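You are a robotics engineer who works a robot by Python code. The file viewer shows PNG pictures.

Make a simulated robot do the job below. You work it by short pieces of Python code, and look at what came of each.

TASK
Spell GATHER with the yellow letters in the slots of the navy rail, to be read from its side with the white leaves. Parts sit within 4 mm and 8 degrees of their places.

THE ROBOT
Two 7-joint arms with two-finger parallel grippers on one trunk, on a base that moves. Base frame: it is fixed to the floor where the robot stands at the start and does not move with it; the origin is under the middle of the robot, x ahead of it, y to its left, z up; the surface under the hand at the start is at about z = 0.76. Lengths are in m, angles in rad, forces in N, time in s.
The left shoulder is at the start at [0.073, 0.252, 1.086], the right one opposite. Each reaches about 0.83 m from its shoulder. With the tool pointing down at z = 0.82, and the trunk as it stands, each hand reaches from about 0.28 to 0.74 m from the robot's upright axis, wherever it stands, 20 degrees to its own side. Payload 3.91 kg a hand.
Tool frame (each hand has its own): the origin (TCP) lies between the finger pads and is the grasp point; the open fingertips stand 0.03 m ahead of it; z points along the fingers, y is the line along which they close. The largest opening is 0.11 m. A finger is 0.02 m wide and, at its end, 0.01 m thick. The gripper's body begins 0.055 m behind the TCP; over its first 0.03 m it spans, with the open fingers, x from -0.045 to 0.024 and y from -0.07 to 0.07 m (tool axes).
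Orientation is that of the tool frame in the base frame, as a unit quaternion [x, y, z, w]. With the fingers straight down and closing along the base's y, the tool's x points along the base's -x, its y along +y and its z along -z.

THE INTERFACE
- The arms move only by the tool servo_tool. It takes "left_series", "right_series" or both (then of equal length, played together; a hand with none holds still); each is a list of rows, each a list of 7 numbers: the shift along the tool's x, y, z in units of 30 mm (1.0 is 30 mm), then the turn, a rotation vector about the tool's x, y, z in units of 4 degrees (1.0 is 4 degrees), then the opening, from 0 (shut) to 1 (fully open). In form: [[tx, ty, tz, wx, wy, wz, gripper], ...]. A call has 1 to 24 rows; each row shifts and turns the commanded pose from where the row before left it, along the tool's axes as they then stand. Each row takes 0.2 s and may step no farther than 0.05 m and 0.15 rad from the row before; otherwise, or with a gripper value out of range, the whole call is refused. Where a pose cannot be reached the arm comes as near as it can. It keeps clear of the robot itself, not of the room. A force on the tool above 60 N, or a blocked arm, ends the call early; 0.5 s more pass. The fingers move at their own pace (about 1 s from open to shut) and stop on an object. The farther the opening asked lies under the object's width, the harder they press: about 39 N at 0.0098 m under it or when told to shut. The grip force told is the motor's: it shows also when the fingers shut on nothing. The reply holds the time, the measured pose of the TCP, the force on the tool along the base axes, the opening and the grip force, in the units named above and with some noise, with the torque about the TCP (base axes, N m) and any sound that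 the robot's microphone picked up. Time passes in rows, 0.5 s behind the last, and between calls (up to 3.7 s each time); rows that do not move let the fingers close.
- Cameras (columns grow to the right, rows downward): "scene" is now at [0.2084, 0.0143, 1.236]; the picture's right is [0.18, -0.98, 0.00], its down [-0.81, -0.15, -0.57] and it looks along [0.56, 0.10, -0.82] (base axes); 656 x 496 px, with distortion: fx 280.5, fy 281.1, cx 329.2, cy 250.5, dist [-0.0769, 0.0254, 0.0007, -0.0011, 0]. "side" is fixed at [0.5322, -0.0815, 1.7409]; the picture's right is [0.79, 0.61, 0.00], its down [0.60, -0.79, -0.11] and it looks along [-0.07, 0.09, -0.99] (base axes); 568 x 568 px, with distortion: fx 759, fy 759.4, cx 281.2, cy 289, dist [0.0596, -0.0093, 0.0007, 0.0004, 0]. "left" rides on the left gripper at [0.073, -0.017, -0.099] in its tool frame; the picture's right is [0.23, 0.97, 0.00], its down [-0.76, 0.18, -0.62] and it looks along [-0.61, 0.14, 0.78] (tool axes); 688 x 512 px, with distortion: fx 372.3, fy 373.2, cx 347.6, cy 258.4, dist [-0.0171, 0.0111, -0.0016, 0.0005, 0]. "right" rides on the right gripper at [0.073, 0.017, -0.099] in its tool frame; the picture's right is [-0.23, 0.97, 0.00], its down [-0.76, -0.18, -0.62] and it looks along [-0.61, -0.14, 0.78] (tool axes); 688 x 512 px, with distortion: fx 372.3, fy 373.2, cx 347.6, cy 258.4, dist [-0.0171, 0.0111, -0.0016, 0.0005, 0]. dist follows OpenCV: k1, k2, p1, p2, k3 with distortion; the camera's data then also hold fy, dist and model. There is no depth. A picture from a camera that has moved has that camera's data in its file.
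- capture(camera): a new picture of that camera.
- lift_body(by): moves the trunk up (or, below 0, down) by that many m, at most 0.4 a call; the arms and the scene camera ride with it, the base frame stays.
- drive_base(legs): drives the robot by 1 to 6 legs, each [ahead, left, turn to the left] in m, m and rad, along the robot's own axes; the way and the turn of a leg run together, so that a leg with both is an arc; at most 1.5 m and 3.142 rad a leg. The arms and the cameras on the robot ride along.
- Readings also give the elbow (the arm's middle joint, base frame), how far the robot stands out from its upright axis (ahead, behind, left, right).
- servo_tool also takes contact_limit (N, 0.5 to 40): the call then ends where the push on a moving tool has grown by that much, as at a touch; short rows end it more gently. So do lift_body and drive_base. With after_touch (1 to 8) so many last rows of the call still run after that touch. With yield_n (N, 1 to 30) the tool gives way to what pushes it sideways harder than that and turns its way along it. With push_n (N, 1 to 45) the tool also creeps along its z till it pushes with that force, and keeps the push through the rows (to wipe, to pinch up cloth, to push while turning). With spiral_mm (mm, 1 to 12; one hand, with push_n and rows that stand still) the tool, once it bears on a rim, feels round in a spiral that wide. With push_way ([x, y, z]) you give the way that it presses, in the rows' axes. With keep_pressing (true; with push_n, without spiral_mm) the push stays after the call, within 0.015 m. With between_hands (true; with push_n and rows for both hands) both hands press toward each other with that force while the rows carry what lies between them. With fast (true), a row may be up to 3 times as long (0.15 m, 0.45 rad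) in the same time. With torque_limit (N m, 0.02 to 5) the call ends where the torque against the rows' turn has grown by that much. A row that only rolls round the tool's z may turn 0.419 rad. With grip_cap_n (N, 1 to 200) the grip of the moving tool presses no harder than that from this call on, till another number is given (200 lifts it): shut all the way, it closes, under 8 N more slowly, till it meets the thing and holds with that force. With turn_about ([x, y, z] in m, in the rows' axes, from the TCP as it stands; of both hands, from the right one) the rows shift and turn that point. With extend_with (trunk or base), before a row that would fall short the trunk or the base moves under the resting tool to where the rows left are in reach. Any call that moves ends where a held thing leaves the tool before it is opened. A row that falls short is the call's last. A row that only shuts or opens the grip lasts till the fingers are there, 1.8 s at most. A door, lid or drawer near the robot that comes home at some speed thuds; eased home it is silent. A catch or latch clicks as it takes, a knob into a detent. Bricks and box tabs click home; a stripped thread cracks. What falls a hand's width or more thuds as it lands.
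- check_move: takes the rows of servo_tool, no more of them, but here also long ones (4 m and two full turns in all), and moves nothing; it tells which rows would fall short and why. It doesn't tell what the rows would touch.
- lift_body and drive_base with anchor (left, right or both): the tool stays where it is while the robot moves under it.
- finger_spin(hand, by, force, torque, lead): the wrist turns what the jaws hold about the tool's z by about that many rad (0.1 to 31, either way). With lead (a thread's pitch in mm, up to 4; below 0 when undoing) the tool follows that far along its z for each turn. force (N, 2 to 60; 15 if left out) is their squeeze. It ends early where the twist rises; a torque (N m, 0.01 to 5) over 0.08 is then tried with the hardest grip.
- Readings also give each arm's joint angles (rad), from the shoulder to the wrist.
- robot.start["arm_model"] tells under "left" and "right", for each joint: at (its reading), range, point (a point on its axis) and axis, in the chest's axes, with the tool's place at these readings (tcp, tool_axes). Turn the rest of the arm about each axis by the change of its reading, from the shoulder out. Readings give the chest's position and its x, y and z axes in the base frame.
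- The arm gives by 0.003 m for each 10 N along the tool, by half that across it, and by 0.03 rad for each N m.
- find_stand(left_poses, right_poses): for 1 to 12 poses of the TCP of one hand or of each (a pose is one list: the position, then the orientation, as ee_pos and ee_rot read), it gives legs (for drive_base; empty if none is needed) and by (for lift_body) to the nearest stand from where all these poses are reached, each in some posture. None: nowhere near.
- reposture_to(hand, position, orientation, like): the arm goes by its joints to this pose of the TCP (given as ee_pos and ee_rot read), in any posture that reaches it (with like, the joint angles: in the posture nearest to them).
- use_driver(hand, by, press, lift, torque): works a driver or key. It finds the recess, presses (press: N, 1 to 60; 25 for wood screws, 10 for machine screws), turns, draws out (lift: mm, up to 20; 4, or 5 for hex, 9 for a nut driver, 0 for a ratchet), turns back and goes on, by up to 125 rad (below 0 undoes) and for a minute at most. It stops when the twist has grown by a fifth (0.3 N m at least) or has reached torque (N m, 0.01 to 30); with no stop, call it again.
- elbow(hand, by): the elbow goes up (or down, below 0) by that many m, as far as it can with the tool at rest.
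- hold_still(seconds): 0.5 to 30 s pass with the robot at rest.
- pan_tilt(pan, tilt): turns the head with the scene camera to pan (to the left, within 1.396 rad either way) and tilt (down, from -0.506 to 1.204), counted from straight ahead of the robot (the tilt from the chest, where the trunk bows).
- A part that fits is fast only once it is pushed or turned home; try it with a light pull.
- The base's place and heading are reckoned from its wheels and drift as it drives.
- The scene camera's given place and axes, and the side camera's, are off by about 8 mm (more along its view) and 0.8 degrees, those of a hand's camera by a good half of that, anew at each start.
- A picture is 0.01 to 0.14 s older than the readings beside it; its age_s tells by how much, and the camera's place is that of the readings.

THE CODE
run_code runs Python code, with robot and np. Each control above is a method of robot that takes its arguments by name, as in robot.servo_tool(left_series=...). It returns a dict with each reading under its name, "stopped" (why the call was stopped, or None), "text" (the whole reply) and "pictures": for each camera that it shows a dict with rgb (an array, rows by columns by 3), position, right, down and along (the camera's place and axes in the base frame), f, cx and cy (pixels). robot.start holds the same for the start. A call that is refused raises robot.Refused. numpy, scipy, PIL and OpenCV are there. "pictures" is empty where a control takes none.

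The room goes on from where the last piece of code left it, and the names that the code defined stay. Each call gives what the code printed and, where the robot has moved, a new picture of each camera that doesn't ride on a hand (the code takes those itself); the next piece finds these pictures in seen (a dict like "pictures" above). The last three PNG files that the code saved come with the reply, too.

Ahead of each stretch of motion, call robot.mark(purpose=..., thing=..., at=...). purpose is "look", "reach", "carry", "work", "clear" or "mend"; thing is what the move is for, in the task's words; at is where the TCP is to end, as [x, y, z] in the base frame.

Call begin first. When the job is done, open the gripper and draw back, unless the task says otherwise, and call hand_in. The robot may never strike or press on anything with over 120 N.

Request:
begin()

```text
The code runs in /workdir/runs/start0.
t: 0.0
left_ee_pos: [0.4198, 0.0986, 1.1313]
left_ee_rot: [0.0, 1.0, 0.0, 0.0]
left_ft_force: [-0.5, -0.8, -0.6]
left_torque: [0.04, -0.02, 0.01]
left_width: 0.1099
left_grip_force: 0.2
left_joint angles: [2.375, 0.438, -1.157, 1.792, -1.183, 2.011, -1.649]
left_elbow: [0.3743, 0.3676, 1.1809]
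right_ee_pos: [0.3279, -0.1606, 1.0759]
right_ee_rot: [0.001, 1.0, 0.0, 0.0]
right_ft_force: [-0.5, -0.2, 0.4]
right_torque: [0.02, 0.04, 0.0]
right_width: 0.1102
right_grip_force: 0.1
right_joint angles: [2.176, 0.646, -0.965, 2.271, -1.077, 2.011, -1.388]
right_elbow: [0.3485, -0.4339, 1.1216]
trunk travel left (down, up): [-0.35, 0.164]
robot x, y, heading: [0.0008, -0.0017, 0.001]
stands out: [0.471, 0.306, 0.439, 0.509]
chest position: [0.0564, 0.0001, 1.0957]
chest axes: [[0.8595, 0.0, -0.5112], [0.0, 1.0, 0.0], [0.5112, 0.0, 0.8595]]
head pan, tilt: [0.185, 0.963]
at 0 s; pictures: scene, side
```

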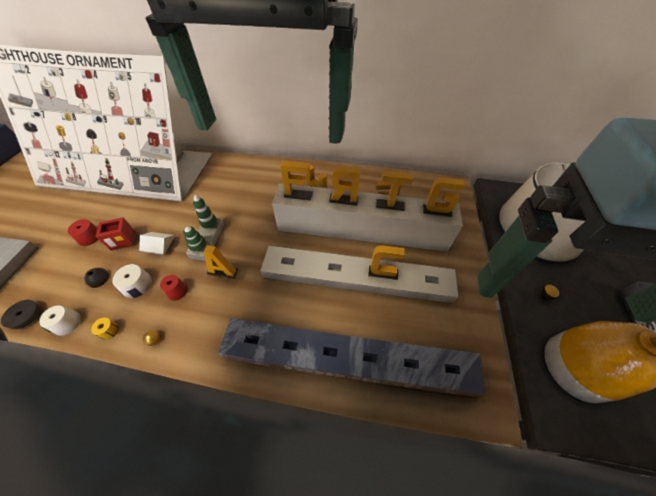

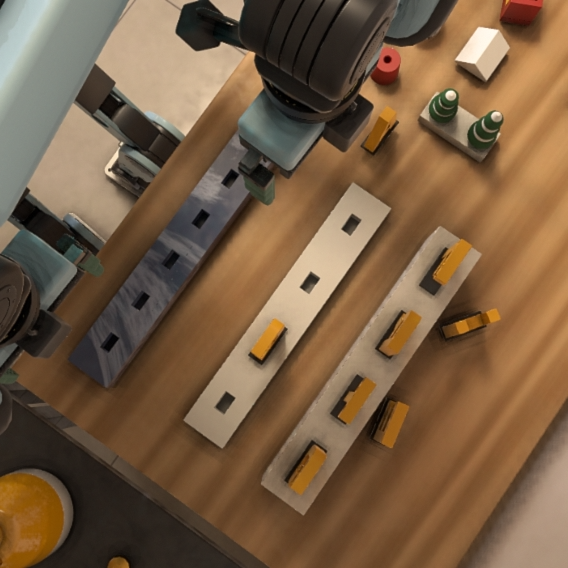

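```python
import numpy as np, cv2, os
from PIL import Image
print(robot.start.keys())
print(os.getcwd())
P=robot.start['pictures']
for k,v in P.items():
    print(k,{a:(b if a!='rgb' else b.shape) for a,b in v.items()})
print(robot.start['arm_model'])
def save(img,name,crop=None,s=1):
    if crop: img=img[crop[1]:crop[3],crop[0]:crop[2]]
    if s!=1: img=cv2.resize(img,None,fx=s,fy=s,interpolation=cv2.INTER_CUBIC)
    Image.fromarray(img).save(name)
L0=robot.capture(camera='left'); R0=robot.capture(camera='right')
print(L0.keys())
save(P['scene']['rgb'],'a.png',(180,130,500,410),4)
save(L0['pictures']['left']['rgb'],'b.png',None,2)
save(R0['pictures']['right']['rgb'],'c.png',None,2)
```

```text
dict_keys(['stopped', 'text', 't', 'left_ee_pos', 'left_ee_rot', 'left_ft_force', 'left_torque', 'left_width', 'left_grip_force', 'left_joint angles', 'left_elbow', 'right_ee_pos', 'right_ee_rot', 'right_ft_force', 'right_torque', 'right_width', 'right_grip_force', 'right_joint angles', 'right_elbow', 'trunk travel left (down, up)', 'robot x, y, heading', 'stands out', 'chest position', 'chest axes', 'head pan, tilt', 'pictures', 'arm_model'])
/workdir/runs/start0
scene {'position': array([0.2084, 0.0143, 1.236 ]), 'right': array([ 0.1838, -0.983 ,  0.    ]), 'down': array([-0.8068, -0.1509, -0.5712]), 'along': array([ 0.5615,  0.105 , -0.8208]), 'f': 280.5, 'cx': 329.2, 'cy': 250.5, 'fy': 281.1, 'dist': array([-0.0769,  0.0254,  0.0007, -0.0011,  0.    ]), 'model': 'radial', 'age_s': 0.087, 'rgb': (496, 656, 3)}
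right {'position': array([ 0.2552, -0.1432,  1.175 ]), 'right': array([ 2.265e-01,  9.740e-01, -1.000e-04]), 'down': array([ 0.7608, -0.1769,  0.6243]), 'along': array([ 0.6081, -0.1415, -0.7812]), 'f': 372.3, 'cx': 347.6, 'cy': 258.4, 'fy': 373.2, 'dist': array([-0.0171,  0.0111, -0.0016,  0.0005,  0.    ]), 'model': 'radial', 'age_s': 0.091, 'rgb': (512, 688, 3)}
left {'position': array([0.3468, 0.0817, 1.2293]), 'right': array([-0.2265,  0.974 , -0.0011]), 'down': array([0.7619, 0.1779, 0.6228]), 'along': array([ 0.6068,  0.1402, -0.7824]), 'f': 372.3, 'cx': 347.6, 'cy': 258.4, 'fy': 373.2, 'dist': array([-0.0171,  0.0111, -0.0016,  0.0005,  0.    ]), 'model': 'radial', 'age_s': 0.089, 'rgb': (512, 688, 3)}
side {'position': array([ 0.5322, -0.0815,  1.7409]), 'right': array([0.7948, 0.6068, 0.    ]), 'down': array([ 0.6029, -0.7896, -0.1141]), 'along': array([-0.0692,  0.0907, -0.9935]), 'f': 759.0, 'cx': 281.2, 'cy': 289.0, 'fy': 759.4, 'dist': array([ 0.0596, -0.0093,  0.0007,  0.0004,  0.    ]), 'model': 'radial', 'age_s': 0.091, 'rgb': (568, 568, 3)}
{'left': {'at': [2.37557, 0.43878, -1.15768, 1.7921, -1.18368, 2.00992, -1.64899], 'range': [[-1.15192, 2.96706], [-0.40143, 2.56563], [-2.56563, 2.56563], [0.03491, 2.51327], [-2.86234, 2.86234], [-2.00713, 2.00713], [-3.00197, 3.00197]], 'point': [[0.02, 0.182, 0.0], [0.02, 0.252, 0.0], [0.0827, 0.2944, 0.0651], [0.2283, 0.3685, 0.2339], [0.2311, 0.2868, 0.2962], [0.1983, 0.0983, 0.3801], [0.2265, 0.0983, 0.3328]], 'axis': [[0.0, -1.0, 0.0], [-0.7207, 0.0, 0.6933], [-0.6276, -0.4248, -0.6524], [0.7783, -0.3634, -0.5121], [0.1568, 0.9022, -0.4018], [0.8568, 0.0781, 0.5097], [-0.5113, 0.0004, 0.8594]], 'slides': [False, False, False, False, False, False, False], 'tcp': [0.2955, 0.0982, 0.2168], 'tool_axes': [[-0.8594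, 0.0001, -0.5113], [0.0003, 1.0, -0.0003], [0.5113, -0.0004, -0.8594]]}, 'right': {'at': [2.17677, 0.64612, -0.96604, 2.27015, -1.07652, 2.00992, -1.38771], 'range': [[-1.15192, 2.96706], [-0.40143, 2.56563], [-2.56563, 2.56563], [0.03491, 2.51327], [-2.86234, 2.86234], [-2.00713, 2.00713], [-3.00197, 3.00197]], 'point': [[0.02, -0.182, 0.0], [0.02, -0.252, 0.0], [0.0855, -0.3121, 0.0454], [0.2409, -0.4327, 0.1738], [0.2223, -0.3463, 0.2263], [0.1474, -0.1604, 0.285], [0.1755, -0.1604, 0.2378]], 'axis': [[0.0, -1.0, 0.0], [0.5695, 0.0, -0.822], [0.6562, -0.6021, 0.4547], [-0.7499, -0.454, 0.4811], [-0.3587, 0.8902, 0.2809], [-0.845, -0.1818, -0.5029], [0.5114, -0.0004, -0.8593]], 'slides': [False, False, False, False, False, False, False], 'tcp': [0.2446, -0.1604, 0.1218], 'tool_axes': [[-0.8593, 0.0003, -0.5114], [0.0005, 1.0, -0.0002], [0.5114, -0.0004, -0.8593]]}}
dict_keys(['stopped', 'text', 'taken', 'pictures'])
at 0 s; pictures: a.png, b.png, c.png
```

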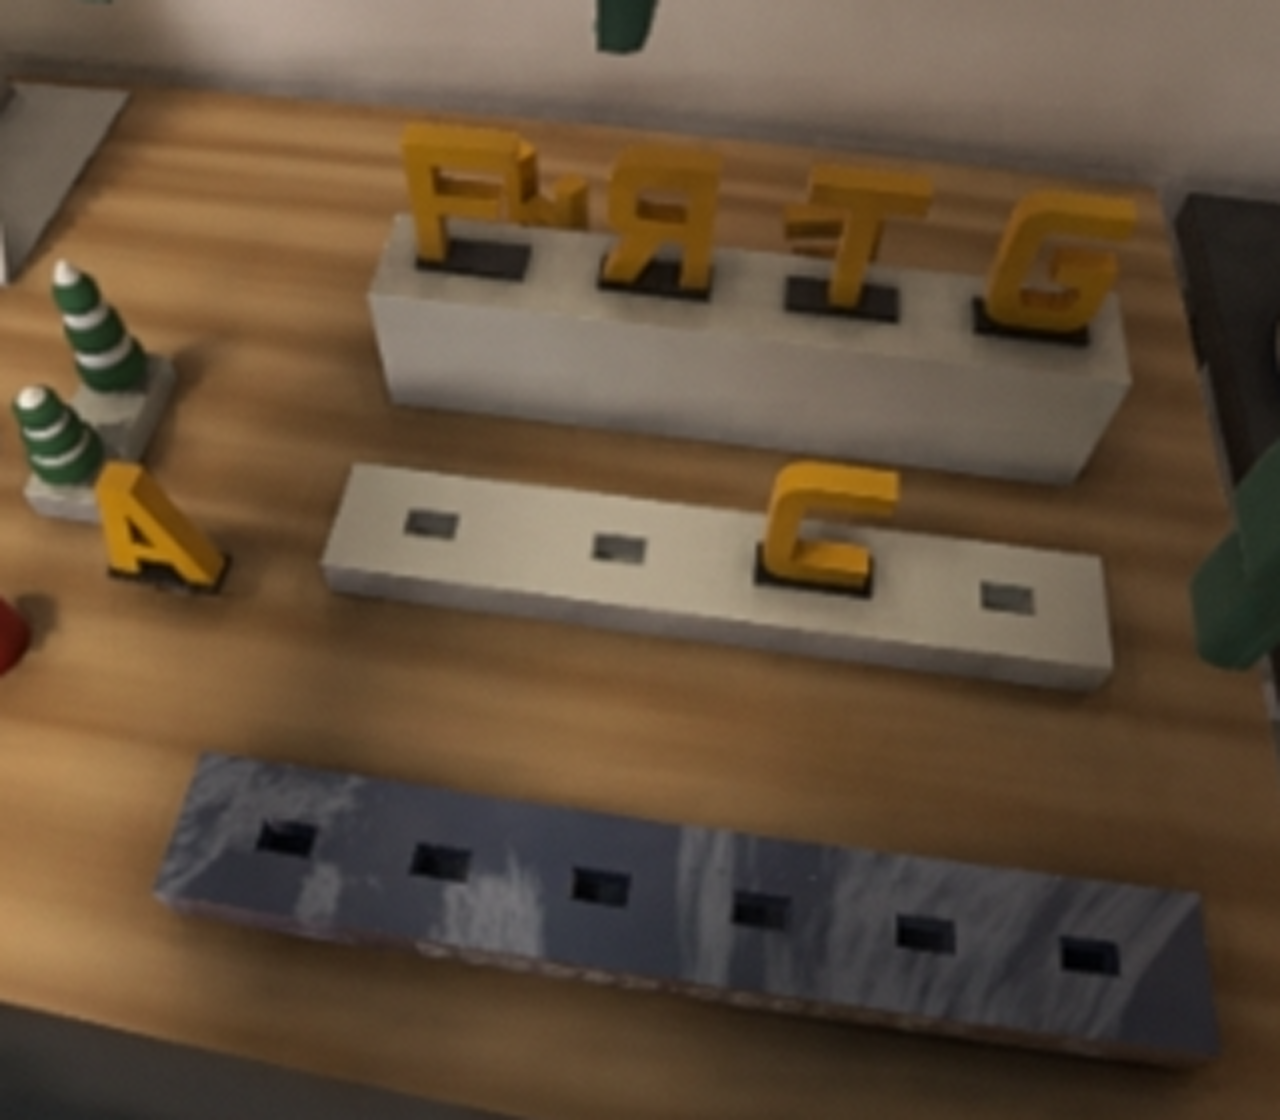

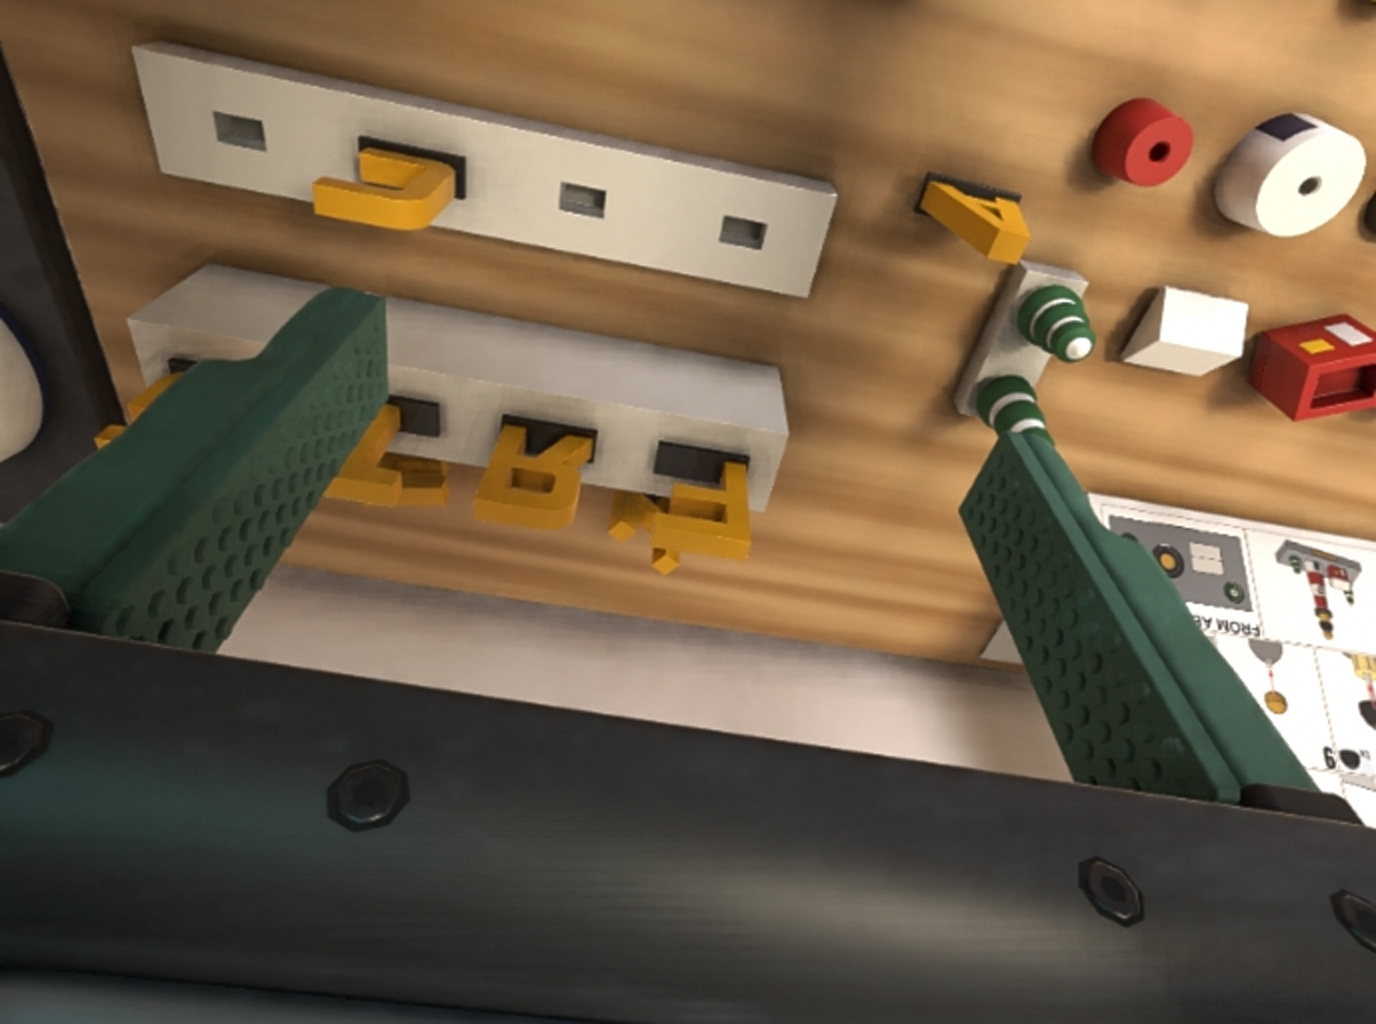

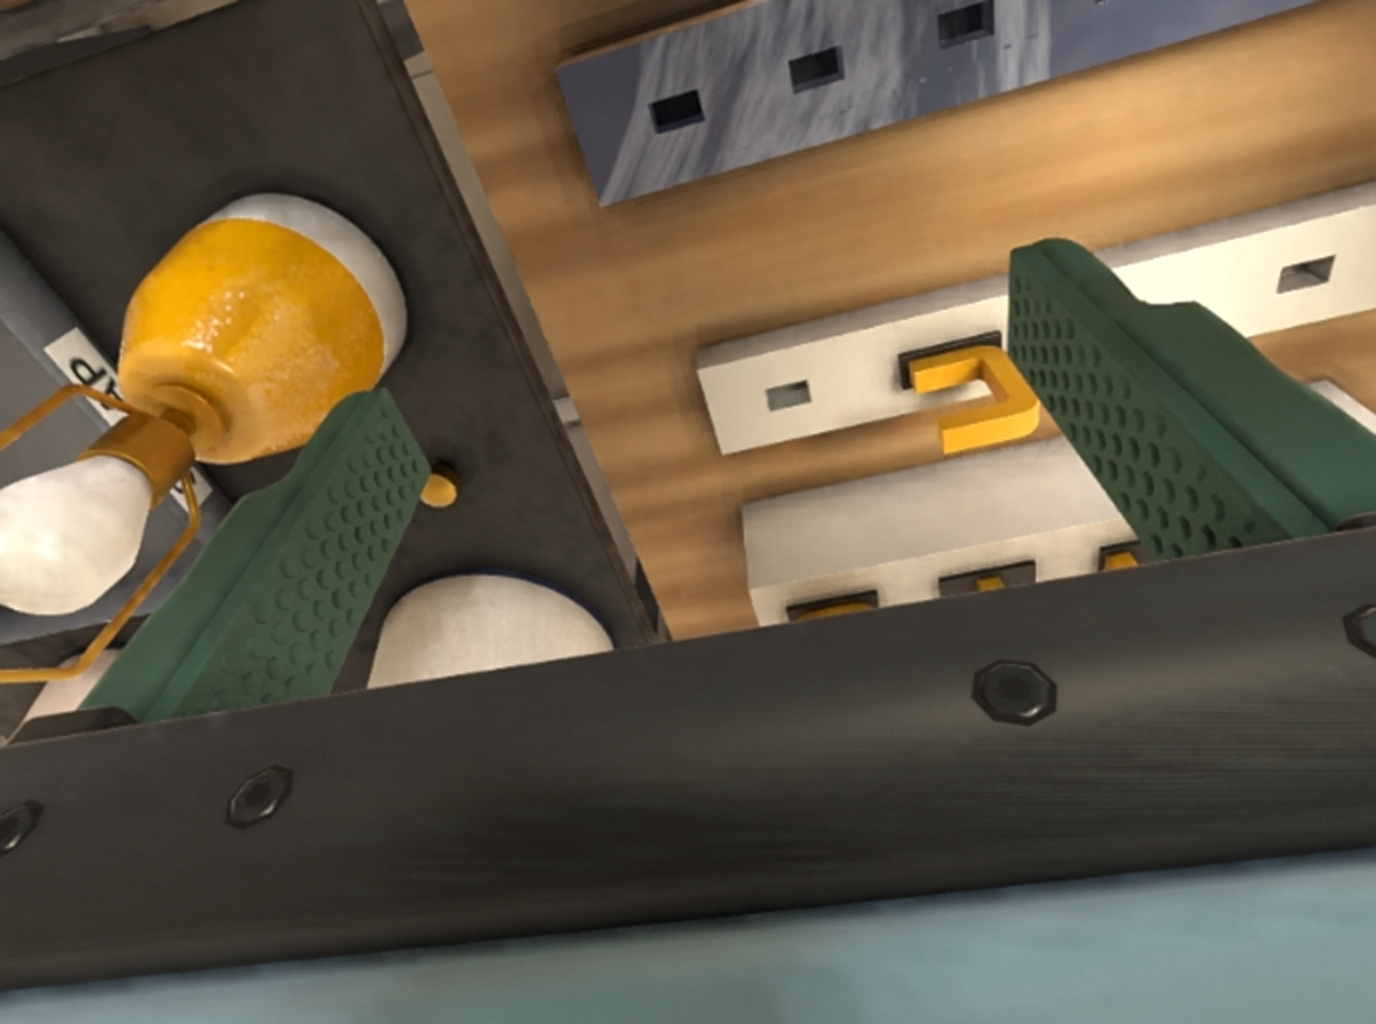

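```python
S=robot.capture(camera='scene')['pictures']['scene']; D=robot.capture(camera='side')['pictures']['side']
def avg(cam,n=8):
    ps=[robot.capture(camera=cam)['pictures'][cam] for i in range(n)]
    p=dict(ps[-1]); p['rgb']=np.mean([q['rgb'].astype(float) for q in ps],0).round().astype(np.uint8)
    return p
S=avg('scene');D=avg('side');L=avg('left');R=avg('right')
def gam(img,g=0.7): return (255*(img/255.)**g).astype(np.uint8)
save(gam(S['rgb']),'a.png',(210,305,500,410),5)
save(D['rgb'],'b.png',(250,200,530,530),4)
save(D['rgb'],'c.png',(40,80,420,460),3.5)
```

```text
at 0 s; pictures: a.png, b.png, c.png
```

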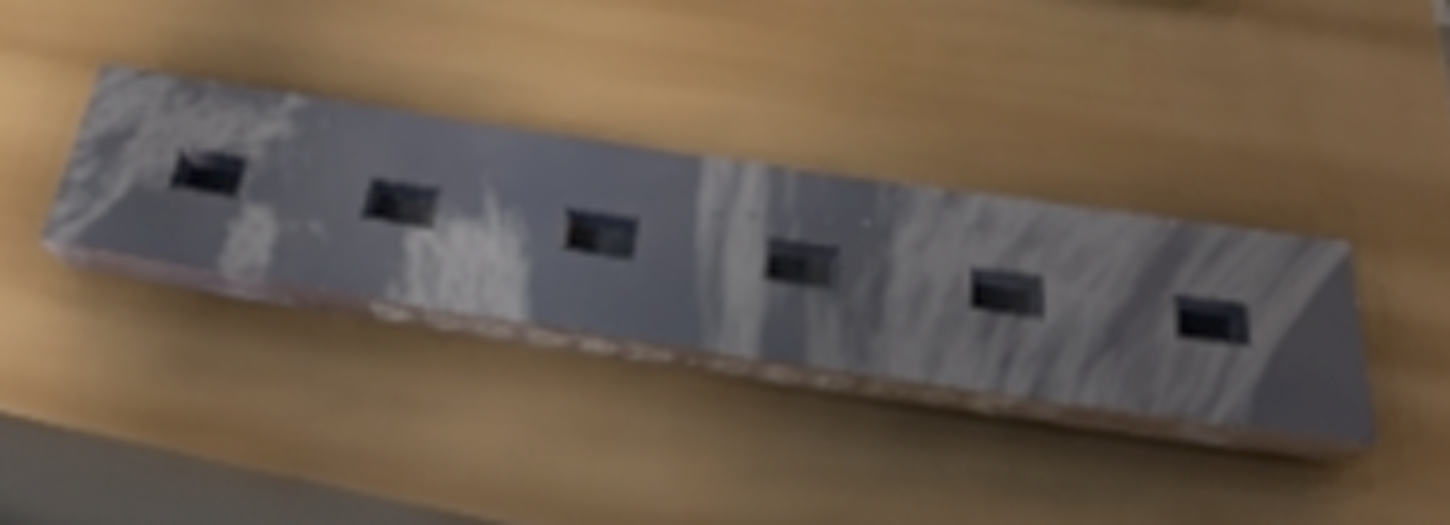

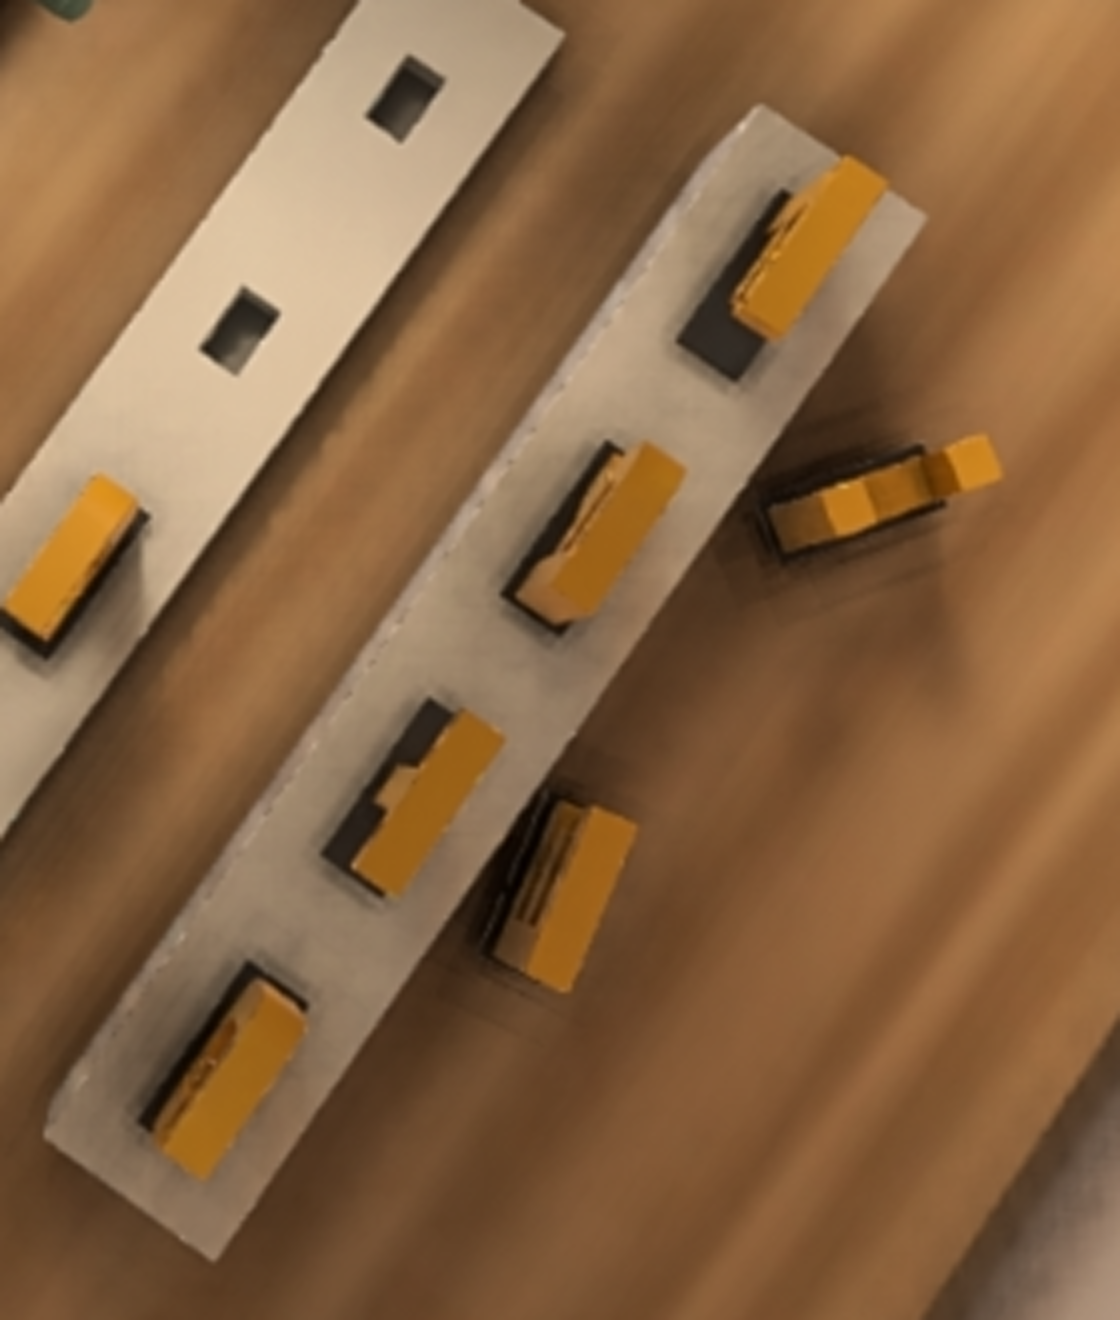

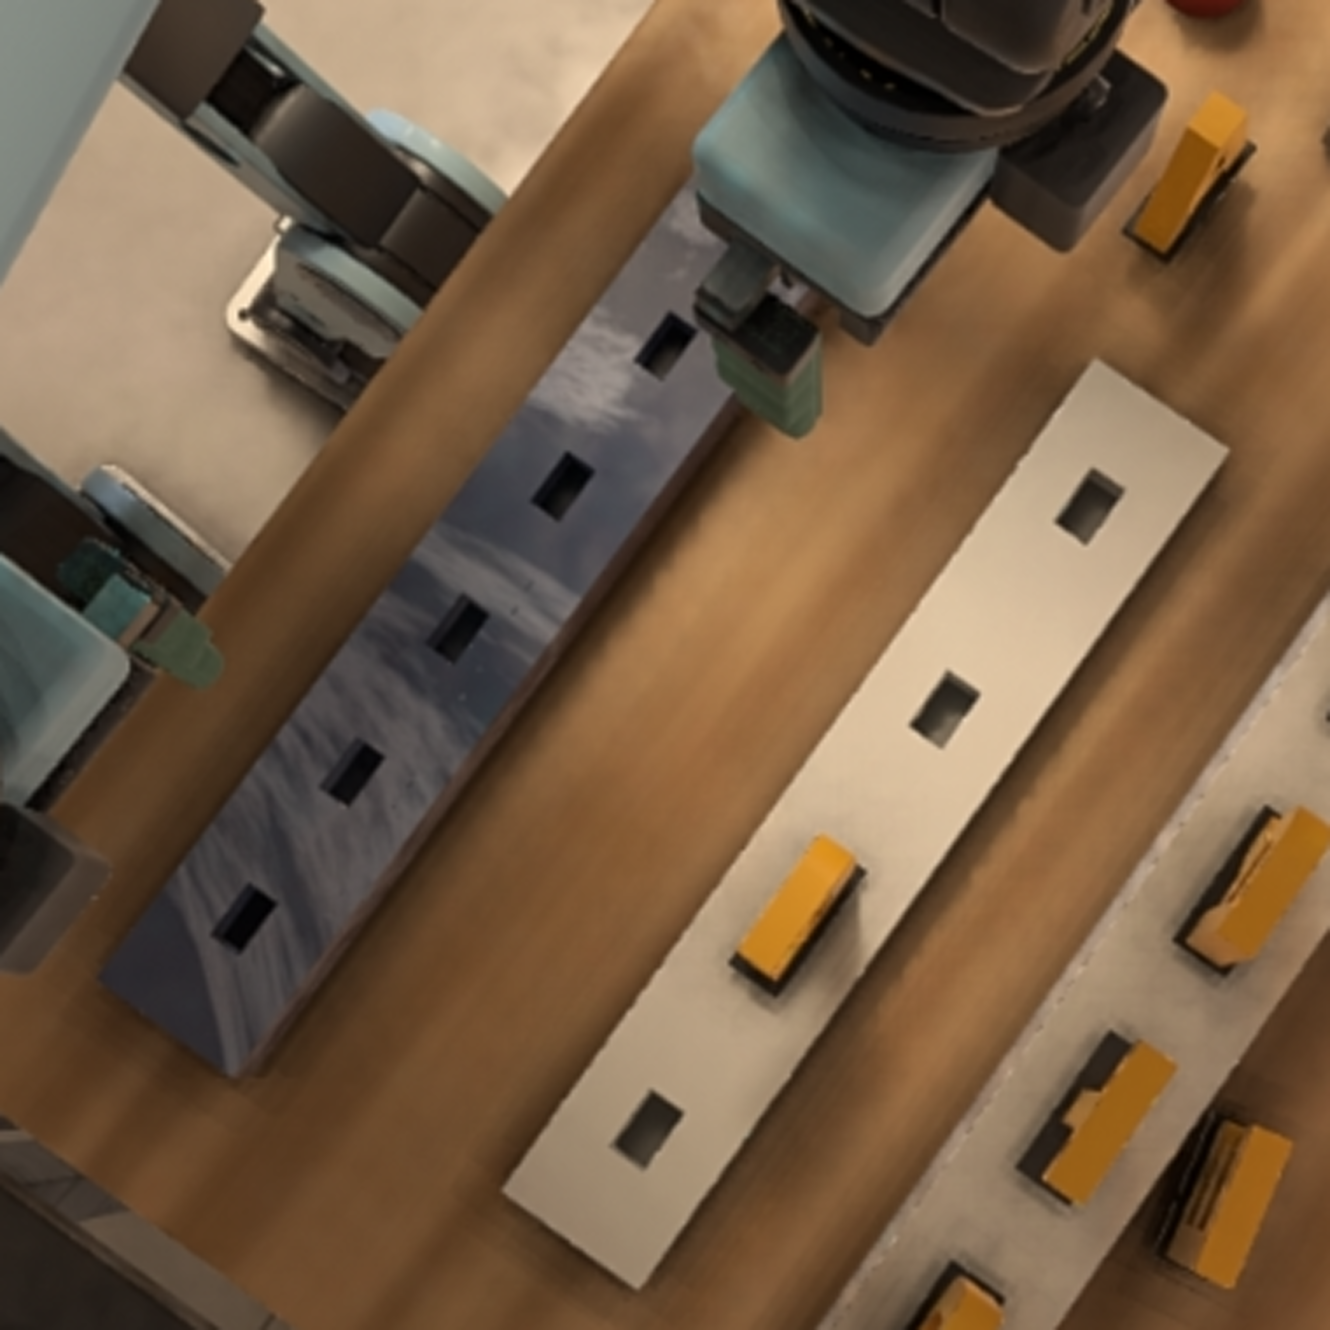

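```python
from scipy.spatial.transform import Rotation as Rot
from scipy.optimize import least_squares
def KD(c): return np.array([[c['f'],0,c['cx']],[0,c['fy'],c['cy']],[0,0,1.]]),np.array(c['dist'],float)
def Rc(c):
    M=np.array([c['right'],c['down'],c['along']],float)
    u,s,vt=np.linalg.svd(M); return u@vt
def proj(c,X):
    X=np.atleast_2d(np.array(X,float)); K,d=KD(c)
    Y=(X-c['position'])@Rc(c).T
    x=Y[:,0]/Y[:,2]; y=Y[:,1]/Y[:,2]; r2=x*x+y*y
    k=1+d[0]*r2+d[1]*r2*r2+d[4]*r2**3
    xd=x*k+2*d[2]*x*y+d[3]*(r2+2*x*x); yd=y*k+d[2]*(r2+2*y*y)+2*d[3]*x*y
    return np.c_[K[0,0]*xd+K[0,2],K[1,1]*yd+K[1,2]]
def ray(c,uv):
    K,d=KD(c); p=cv2.undistortPointsIter(np.array(uv,float).reshape(-1,1,2),K,d,None,None,(3,50,1e-9)).reshape(-1,2)
    v=np.c_[p,np.ones(len(p))]@Rc(c); return v/np.linalg.norm(v,axis=1)[:,None]
def onz(c,uv,z):
    v=ray(c,uv); t=(z-c['position'][2])/v[:,2]; return c['position']+v*t[:,None]
def tri(obs):
    A=np.zeros((3,3));b=np.zeros(3)
    for c,uv in obs:
        v=ray(c,uv)[0]; M=np.eye(3)-np.outer(v,v); A+=M;b+=M@c['position']
    X=np.linalg.solve(A,b); return X,[ (proj(c,X)[0]-uv).round(1) for c,uv in obs]
def grid(c,name,crop,s,g=0.8,step=10,pts=None,lines=None):
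    img=gam(c['rgb'],g)[crop[1]:crop[3],crop[0]:crop[2]]
    img=np.ascontiguousarray(cv2.resize(img,None,fx=s,fy=s,interpolation=cv2.INTER_CUBIC))
    f=lambda p:(int(round(((p[0]-crop[0]+.5)*s-.5)*16)),int(round(((p[1]-crop[1]+.5)*s-.5)*16)))
    if pts is not None:
        for p in pts: cv2.circle(img,f(p),3*16,(255,0,0),1,cv2.LINE_AA,4)
    if lines is not None:
        for a,b in lines: cv2.line(img,f(a),f(b),(0,255,255),1,cv2.LINE_AA,4)
    Image.fromarray(img).save(name)
def un(p,crop,s): 
    p=np.array(p,float); return (p+.5)/s-.5+np.array(crop[:2])
grid(R,'a.png',(260,0,688,330),3.5)
grid(L,'b.png',(50,10,430,300),4)
grid(L,'c.png',(170,190,400,300),6,0.7)
```

```text
at 0 s; pictures: a.png, b.png, c.png
```

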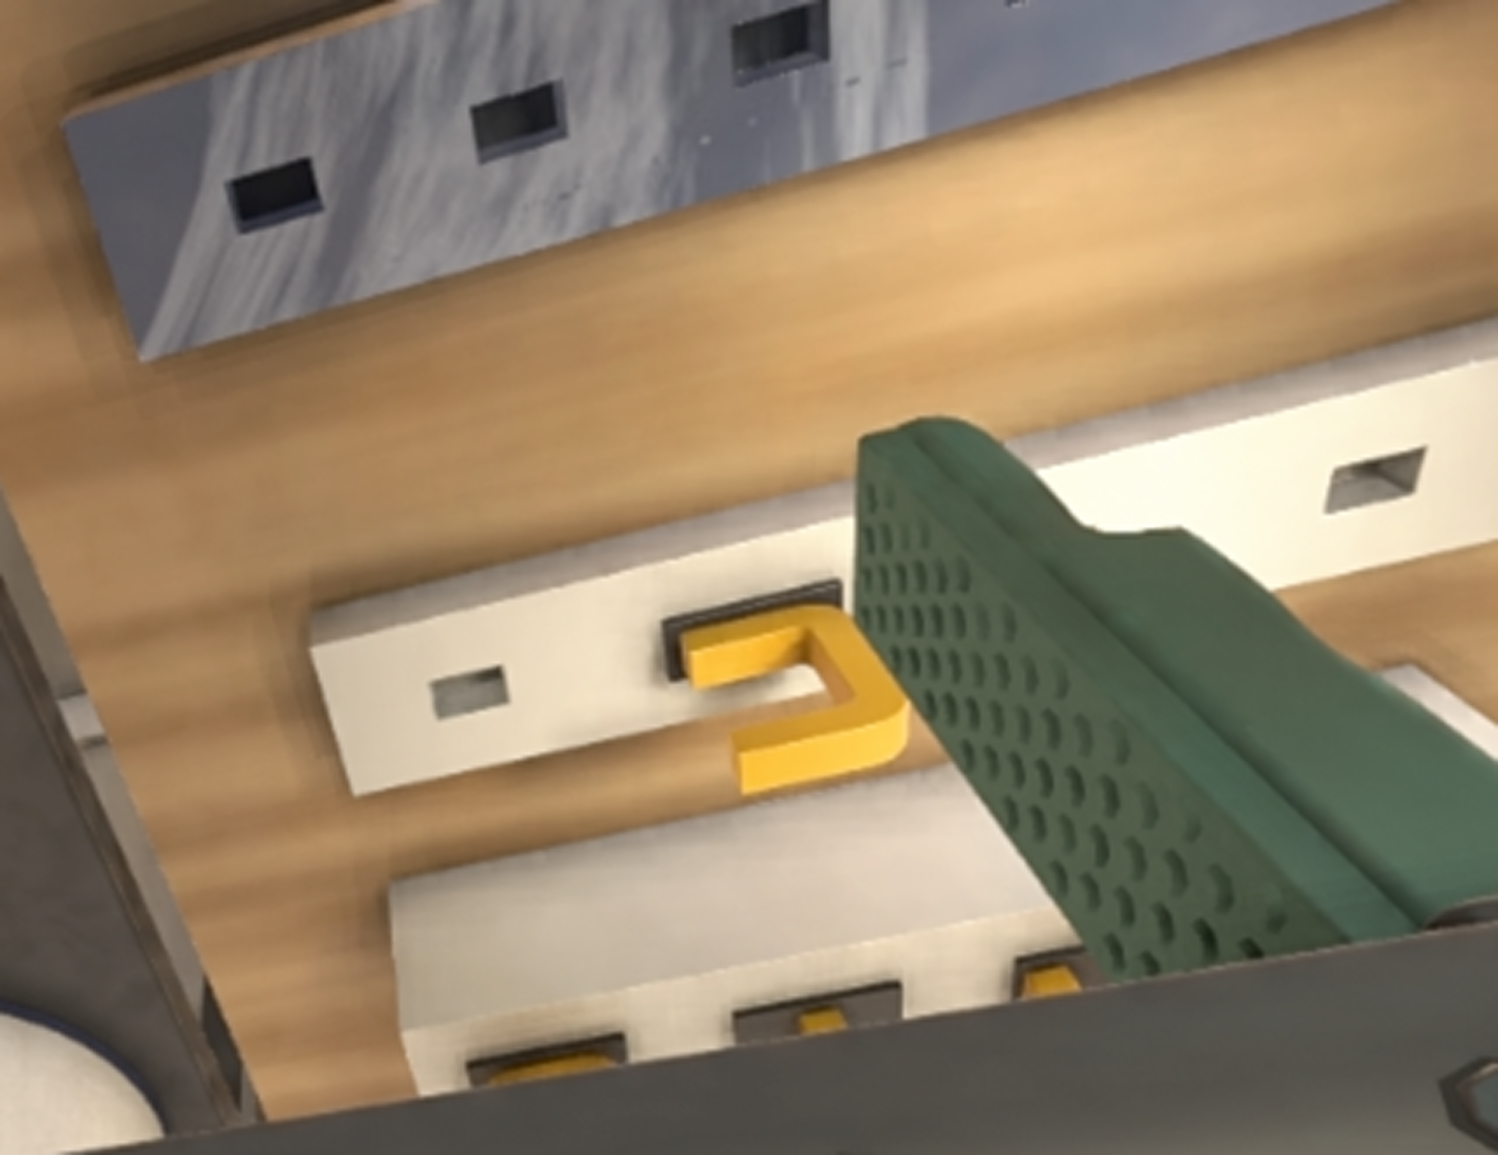

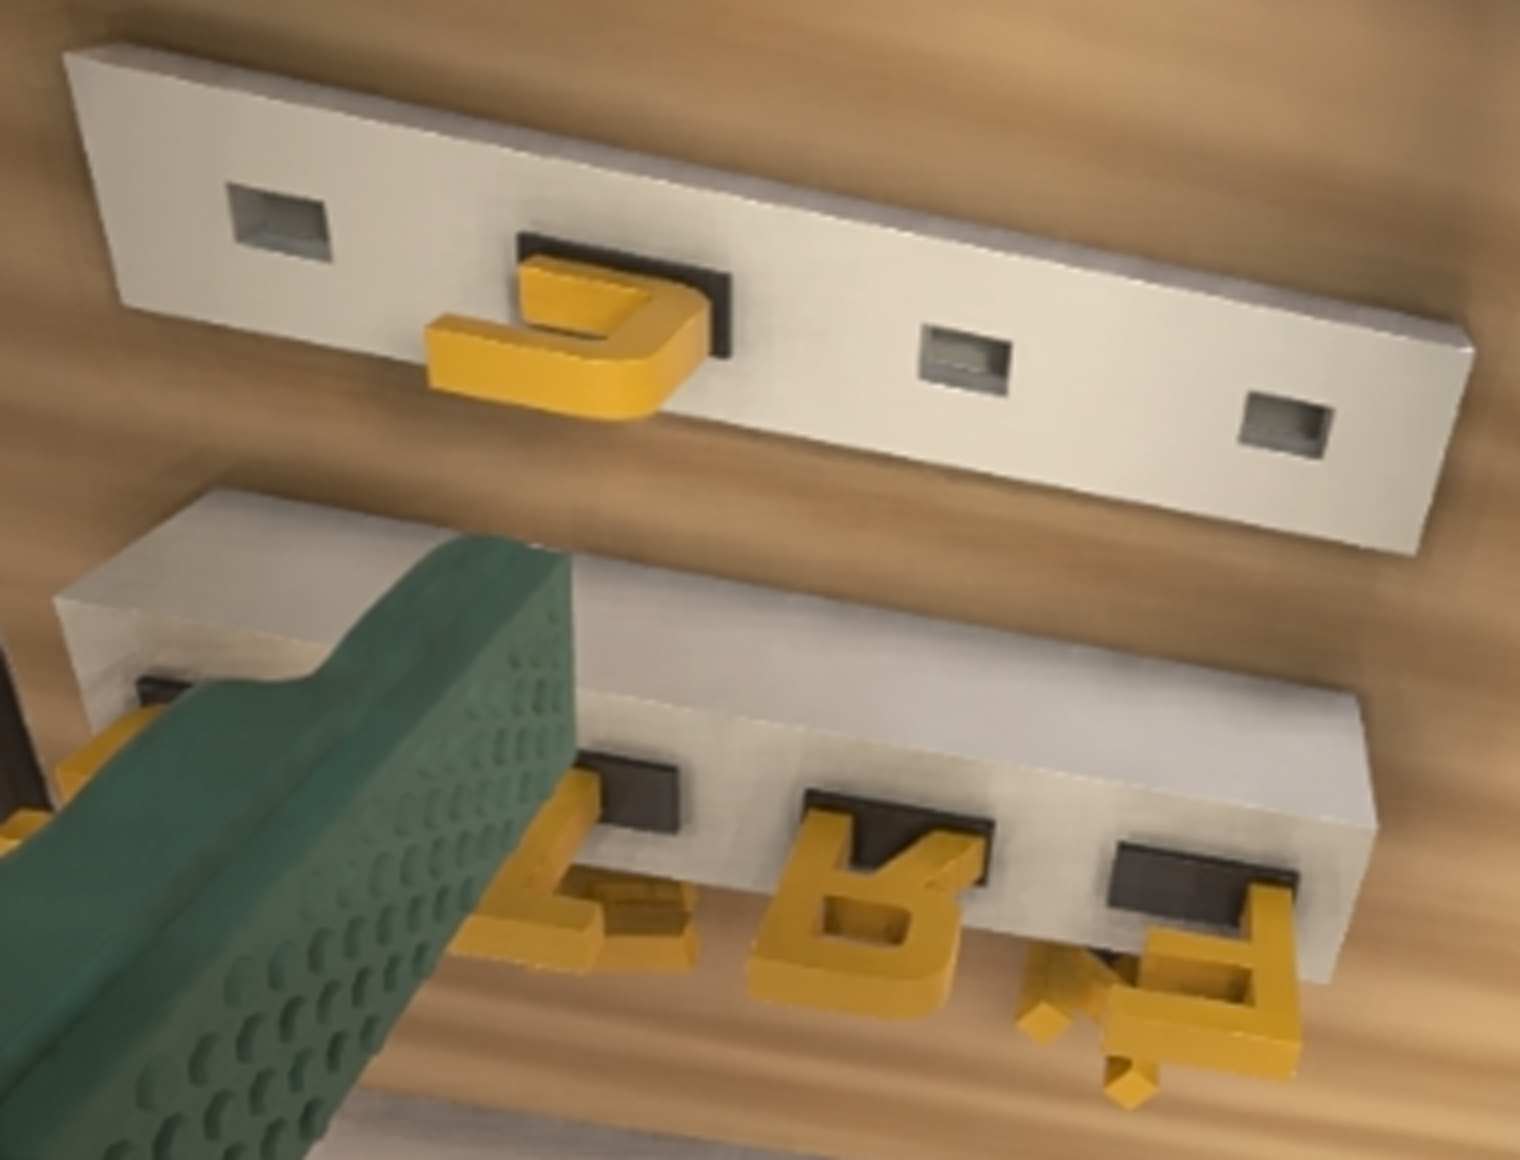

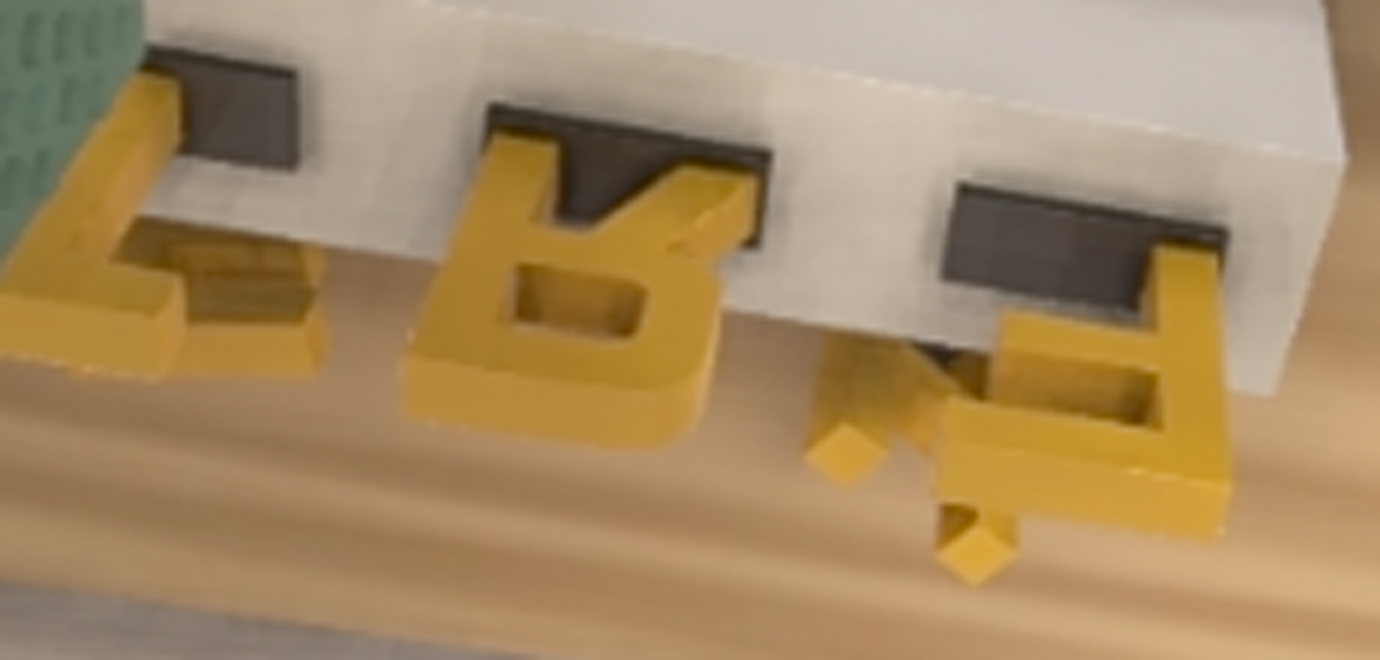

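```python
OBS={}
def add(cam,crop,s,d):
    for k,p in d.items(): OBS.setdefault(k,{})[cam]=un(p,crop,s)
add('S',(180,130),4,dict(lFL=(355,464),lNL=(322,564),lNR=(1112,668),lFR=(1102,557),ls1=(432,524),ls2=(619,549),ls4=(1007,598),tNL=(370,293),tNR=(1130,381),tbNL=(392,402),tbNR=(1076,483)))
add('S',(210,305),5,dict(rFL=(103,66),rNL=(43,240),rFR=(1349,241),rNR=(1376,443),r1=(209,173),r2=(401,202),r3=(601,234),r4=(802,263),r5=(1007,292),r6=(1212,320)))
add('D',(40,80),3.5,dict(lNL=(1096,358),lFL=(1229,451),lFR=(639,1291),lNR=(502,1190),ls1=(1090,506),ls2=(945,709),ls4=(649,1129),rNR=(99,976),rFR=(232,1078),r2=(666,346),r3=(563,486),r4=(457,628),r5=(352,772),r6=(245,918)))
add('D',(250,200),4,dict(tNL=(760,103),tFL=(927,215),tFR=(214,1262),tNR=(44,1135),Ha=(848,507),Hb=(972,463)))
add('L',(50,10),4,dict(lNR=(65,54),lFR=(123,303),lNL=(1474,350),lFL=(1416,555),ls4=(280,222),ls2=(965,360),ls1=(1286,425),tNR=(54,598),tNL=(1378,827),tFL=(1330,983),tbNR=(217,488),tbNL=(1355,694),Ha=(1044,1020),Hb=(1131,1086)))
add('R',(260,0),3.5,dict(rNR=(65,124),rFR=(142,361),r6=(275,195),r5=(519,122),r4=(780,42),lNR=(311,649),lFR=(356,796),ls4=(470,692),ls2=(1376,482),tNR=(402,1032),tbNR=(390,884)))
CAM=dict(S=S,D=D,L=L,R=R)
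def adj(c,d):
    c2=dict(c); M=Rc(c); 
    M2=(Rot.from_rotvec(d[3:6]).as_matrix().T)@M  # in camera axes
    c2['position']=np.array(c['position'])+d[:3]@M
    c2['right'],c2['down'],c2['along']=M2; return c2
keys=[k for k in OBS if len(OBS[k])>=2]
X0=np.array([tri([(CAM[c],uv) for c,uv in OBS[k].items()])[0] for k in keys])
cn=list(CAM)
def res(p):
    cams={n:adj(CAM[n],p[6*i:6*i+6]) for i,n in enumerate(cn)}
    X=p[24:].reshape(-1,3); r=[]
    for j,k in enumerate(keys):
        for c,uv in OBS[k].items(): r+=list((proj(cams[c],X[j])[0]-uv)/0.4)
    for i,n in enumerate(cn):
        f=1 if n in 'SD' else 0.55
        r+=list(p[6*i:6*i+3]/(f*np.array([.005,.005,.008])))+list(p[6*i+3:6*i+6]/(f*0.009))
    for pre in ['l','r']:
        z=np.array([X[j,2] for j,k in enumerate(keys) if k[0]==pre]); r+=list((z-z.mean())/0.0003)
    return np.array(r)
sol=least_squares(res,np.r_[np.zeros(24),X0.ravel()],loss='soft_l1')
p=sol.x; print(np.sqrt(np.mean(sol.fun**2))); print(p[:24].reshape(4,6).round(4))
CA={n:adj(CAM[n],p[6*i:6*i+6]) for i,n in enumerate(cn)}
PT=dict(zip(keys,p[24:].reshape(-1,3)))
for k in keys: print(k,PT[k].round(4),X0[keys.index(k)].round(4),{c:(proj(CA[c],PT[k])[0]-uv).round(1).tolist() for c,uv in OBS[k].items()})
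```

```text
18.383719887273845
[[ 0.0084  0.0024 -0.0163  0.0001  0.0015 -0.0006]
 [-0.002  -0.0035 -0.0065  0.0121 -0.0005  0.0002]
 [ 0.0007 -0.0015  0.0013  0.0032 -0.0044 -0.0029]
 [ 0.0014  0.0028  0.0051 -0.0024 -0.0021  0.0005]]
lFL [0.5034 0.1856 0.7878] [0.5119 0.1884 0.7746] {'S': [0.0, -0.2], 'D': [0.2, -0.3], 'L': [-0.4, -0.2]}
lNL [0.4434 0.1833 0.7878] [0.4508 0.1854 0.7766] {'S': [-0.1, 0.1], 'D': [-0.2, 0.1], 'L': [0.1, 0.2]}
lNR [ 0.457  -0.1881  0.7878] [ 0.4662 -0.1919  0.7672] {'S': [0.4, -0.1], 'D': [0.2, 0.1], 'L': [-0.2, -0.0], 'R': [0.5, -0.3]}
lFR [ 0.5169 -0.1863  0.7878] [ 0.5275 -0.1898  0.7685] {'S': [-0.2, -0.2], 'D': [-0.2, -0.1], 'L': [-0.1, 0.3], 'R': [-0.1, -0.1]}
ls1 [0.4751 0.1374 0.7878] [0.4836 0.1396 0.7741] {'S': [-0.0, 0.1], 'D': [-0.0, 0.1], 'L': [0.1, 0.0]}
ls2 [0.4779 0.0454 0.7879] [0.4583 0.0543 0.8475] {'S': [-0.1, 0.1], 'D': [-0.0, -0.3], 'L': [1.0, -0.2], 'R': [-91.3, 20.3]}
ls4 [ 0.485  -0.1401  0.7878] [ 0.4944 -0.1419  0.7691] {'S': [0.2, 0.0], 'D': [-0.4, 0.2], 'L': [0.2, 0.0], 'R': [0.3, 0.0]}
tNL [0.564  0.187  0.8485] [0.5731 0.1896 0.8367] {'S': [-0.4, 0.0], 'D': [0.0, 0.0], 'L': [-0.2, -0.0]}
tNR [ 0.5775 -0.1838  0.8475] [ 0.5888 -0.1862  0.8325] {'S': [0.7, 0.2], 'D': [0.1, 0.1], 'L': [0.1, -0.2], 'R': [0.3, 0.1]}
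tbNL [0.5635 0.1871 0.7639] [0.5655 0.1924 0.763 ] {'S': [0.3, -0.1], 'L': [0.1, -0.0]}
tbNR [ 0.5785 -0.1846  0.7619] [ 0.5834 -0.1814  0.7537] {'S': [-0.9, 0.2], 'L': [-0.2, 0.1], 'R': [-0.0, -0.0]}
rFR [ 0.3566 -0.2137  0.7952] [ 0.366 -0.221  0.758] {'S': [0.2, 0.2], 'D': [0.0, -0.6], 'R': [-0.0, 0.4]}
rNR [ 0.297  -0.2151  0.7953] [ 0.3025 -0.2231  0.7564] {'S': [-0.4, -0.2], 'D': [-0.1, 0.2], 'R': [-0.1, -0.1]}
r2 [0.3158 0.0893 0.7953] [0.3251 0.09   0.7837] {'S': [0.0, 0.1], 'D': [0.1, 0.0]}
r3 [0.3179 0.0248 0.7953] [0.3276 0.0259 0.7768] {'S': [-0.2, -0.1], 'D': [-0.1, 0.1]}
r4 [ 0.3204 -0.0397  0.7953] [ 0.3257 -0.0369  0.7743] {'S': [0.2, 0.0], 'D': [0.3, 0.3], 'R': [0.1, -0.2]}
r5 [ 0.3227 -0.1037  0.7953] [ 0.329  -0.1035  0.7662] {'S': [0.1, -0.1], 'D': [0.1, 0.1], 'R': [0.0, -0.1]}
r6 [ 0.3248 -0.1675  0.7952] [ 0.3319 -0.1716  0.7596] {'S': [-0.1, -0.0], 'D': [-0.1, -0.2], 'R': [-0.1, 0.1]}
tFL [0.6235 0.1896 0.8485] [0.6342 0.1885 0.8368] {'D': [0.1, -0.1], 'L': [-0.2, -0.1]}
Ha [0.6549 0.1026 0.8548] [0.667  0.0999 0.842 ] {'D': [-0.1, 0.1], 'L': [0.2, 0.1]}
Hb [0.6761 0.1354 0.855 ] [0.6877 0.1331 0.8439] {'D': [0.1, -0.1], 'L': [-0.1, -0.0]}
at 0 s; pictures: none, as the robot has not moved
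```

```python
OBS['ls1']['R']=OBS['ls2'].pop('R')
sol=least_squares(res,np.r_[np.zeros(24),np.array([PT[k] for k in keys]).ravel()],loss='soft_l1')
p=sol.x; print(np.sqrt(np.mean(sol.fun**2))); print(p[:24].reshape(4,6).round(4))
CA={n:adj(CAM[n],p[6*i:6*i+6]) for i,n in enumerate(cn)}
PT=dict(zip(keys,p[24:].reshape(-1,3)))
for k in keys: print(k,PT[k].round(4))
print(onz(CA['S'],OBS['r1']['S'],PT['r2'][2]))
grid(D,'a.png',(345,90,425,170),12,0.7)
grid(S,'b.png',(190,230,260,295),14,0.7)
grid(L,'c.png',(440,70,530,145),12,0.7)
```

```text
0.5304744688514598
[[ 0.0077  0.0036 -0.0166  0.0025  0.0032  0.0004]
 [-0.001  -0.0039 -0.0053  0.012  -0.002   0.0017]
 [ 0.0005 -0.0013  0.0014  0.0037 -0.0052 -0.0018]
 [ 0.0012  0.0028  0.0039 -0.0024 -0.0009 -0.0007]]
lFL [0.503  0.1849 0.789 ]
lNL [0.4432 0.1827 0.789 ]
lNR [ 0.4563 -0.1877  0.7889]
lFR [ 0.516 -0.186  0.789]
ls1 [0.4748 0.1369 0.789 ]
ls2 [0.4778 0.0445 0.789 ]
ls4 [ 0.4842 -0.1399  0.789 ]
tNL [0.5635 0.1863 0.8495]
tNR [ 0.5764 -0.1834  0.8487]
tbNL [0.5626 0.1862 0.7659]
tbNR [ 0.577  -0.1838  0.764 ]
rFR [ 0.356  -0.2135  0.7957]
rNR [ 0.2964 -0.2148  0.7958]
r2 [0.3156 0.0893 0.7958]
r3 [0.3176 0.0249 0.7958]
r4 [ 0.3197 -0.0394  0.7958]
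r5 [ 0.3221 -0.1035  0.7958]
r6 [ 0.3242 -0.1673  0.7958]
tFL [0.6229 0.1888 0.8495]
Ha [0.6541 0.102  0.8558]
Hb [0.6753 0.1346 0.8559]
[[0.31291746 0.15314553 0.79581788]]
at 0 s; pictures: a.png, b.png, c.png
```

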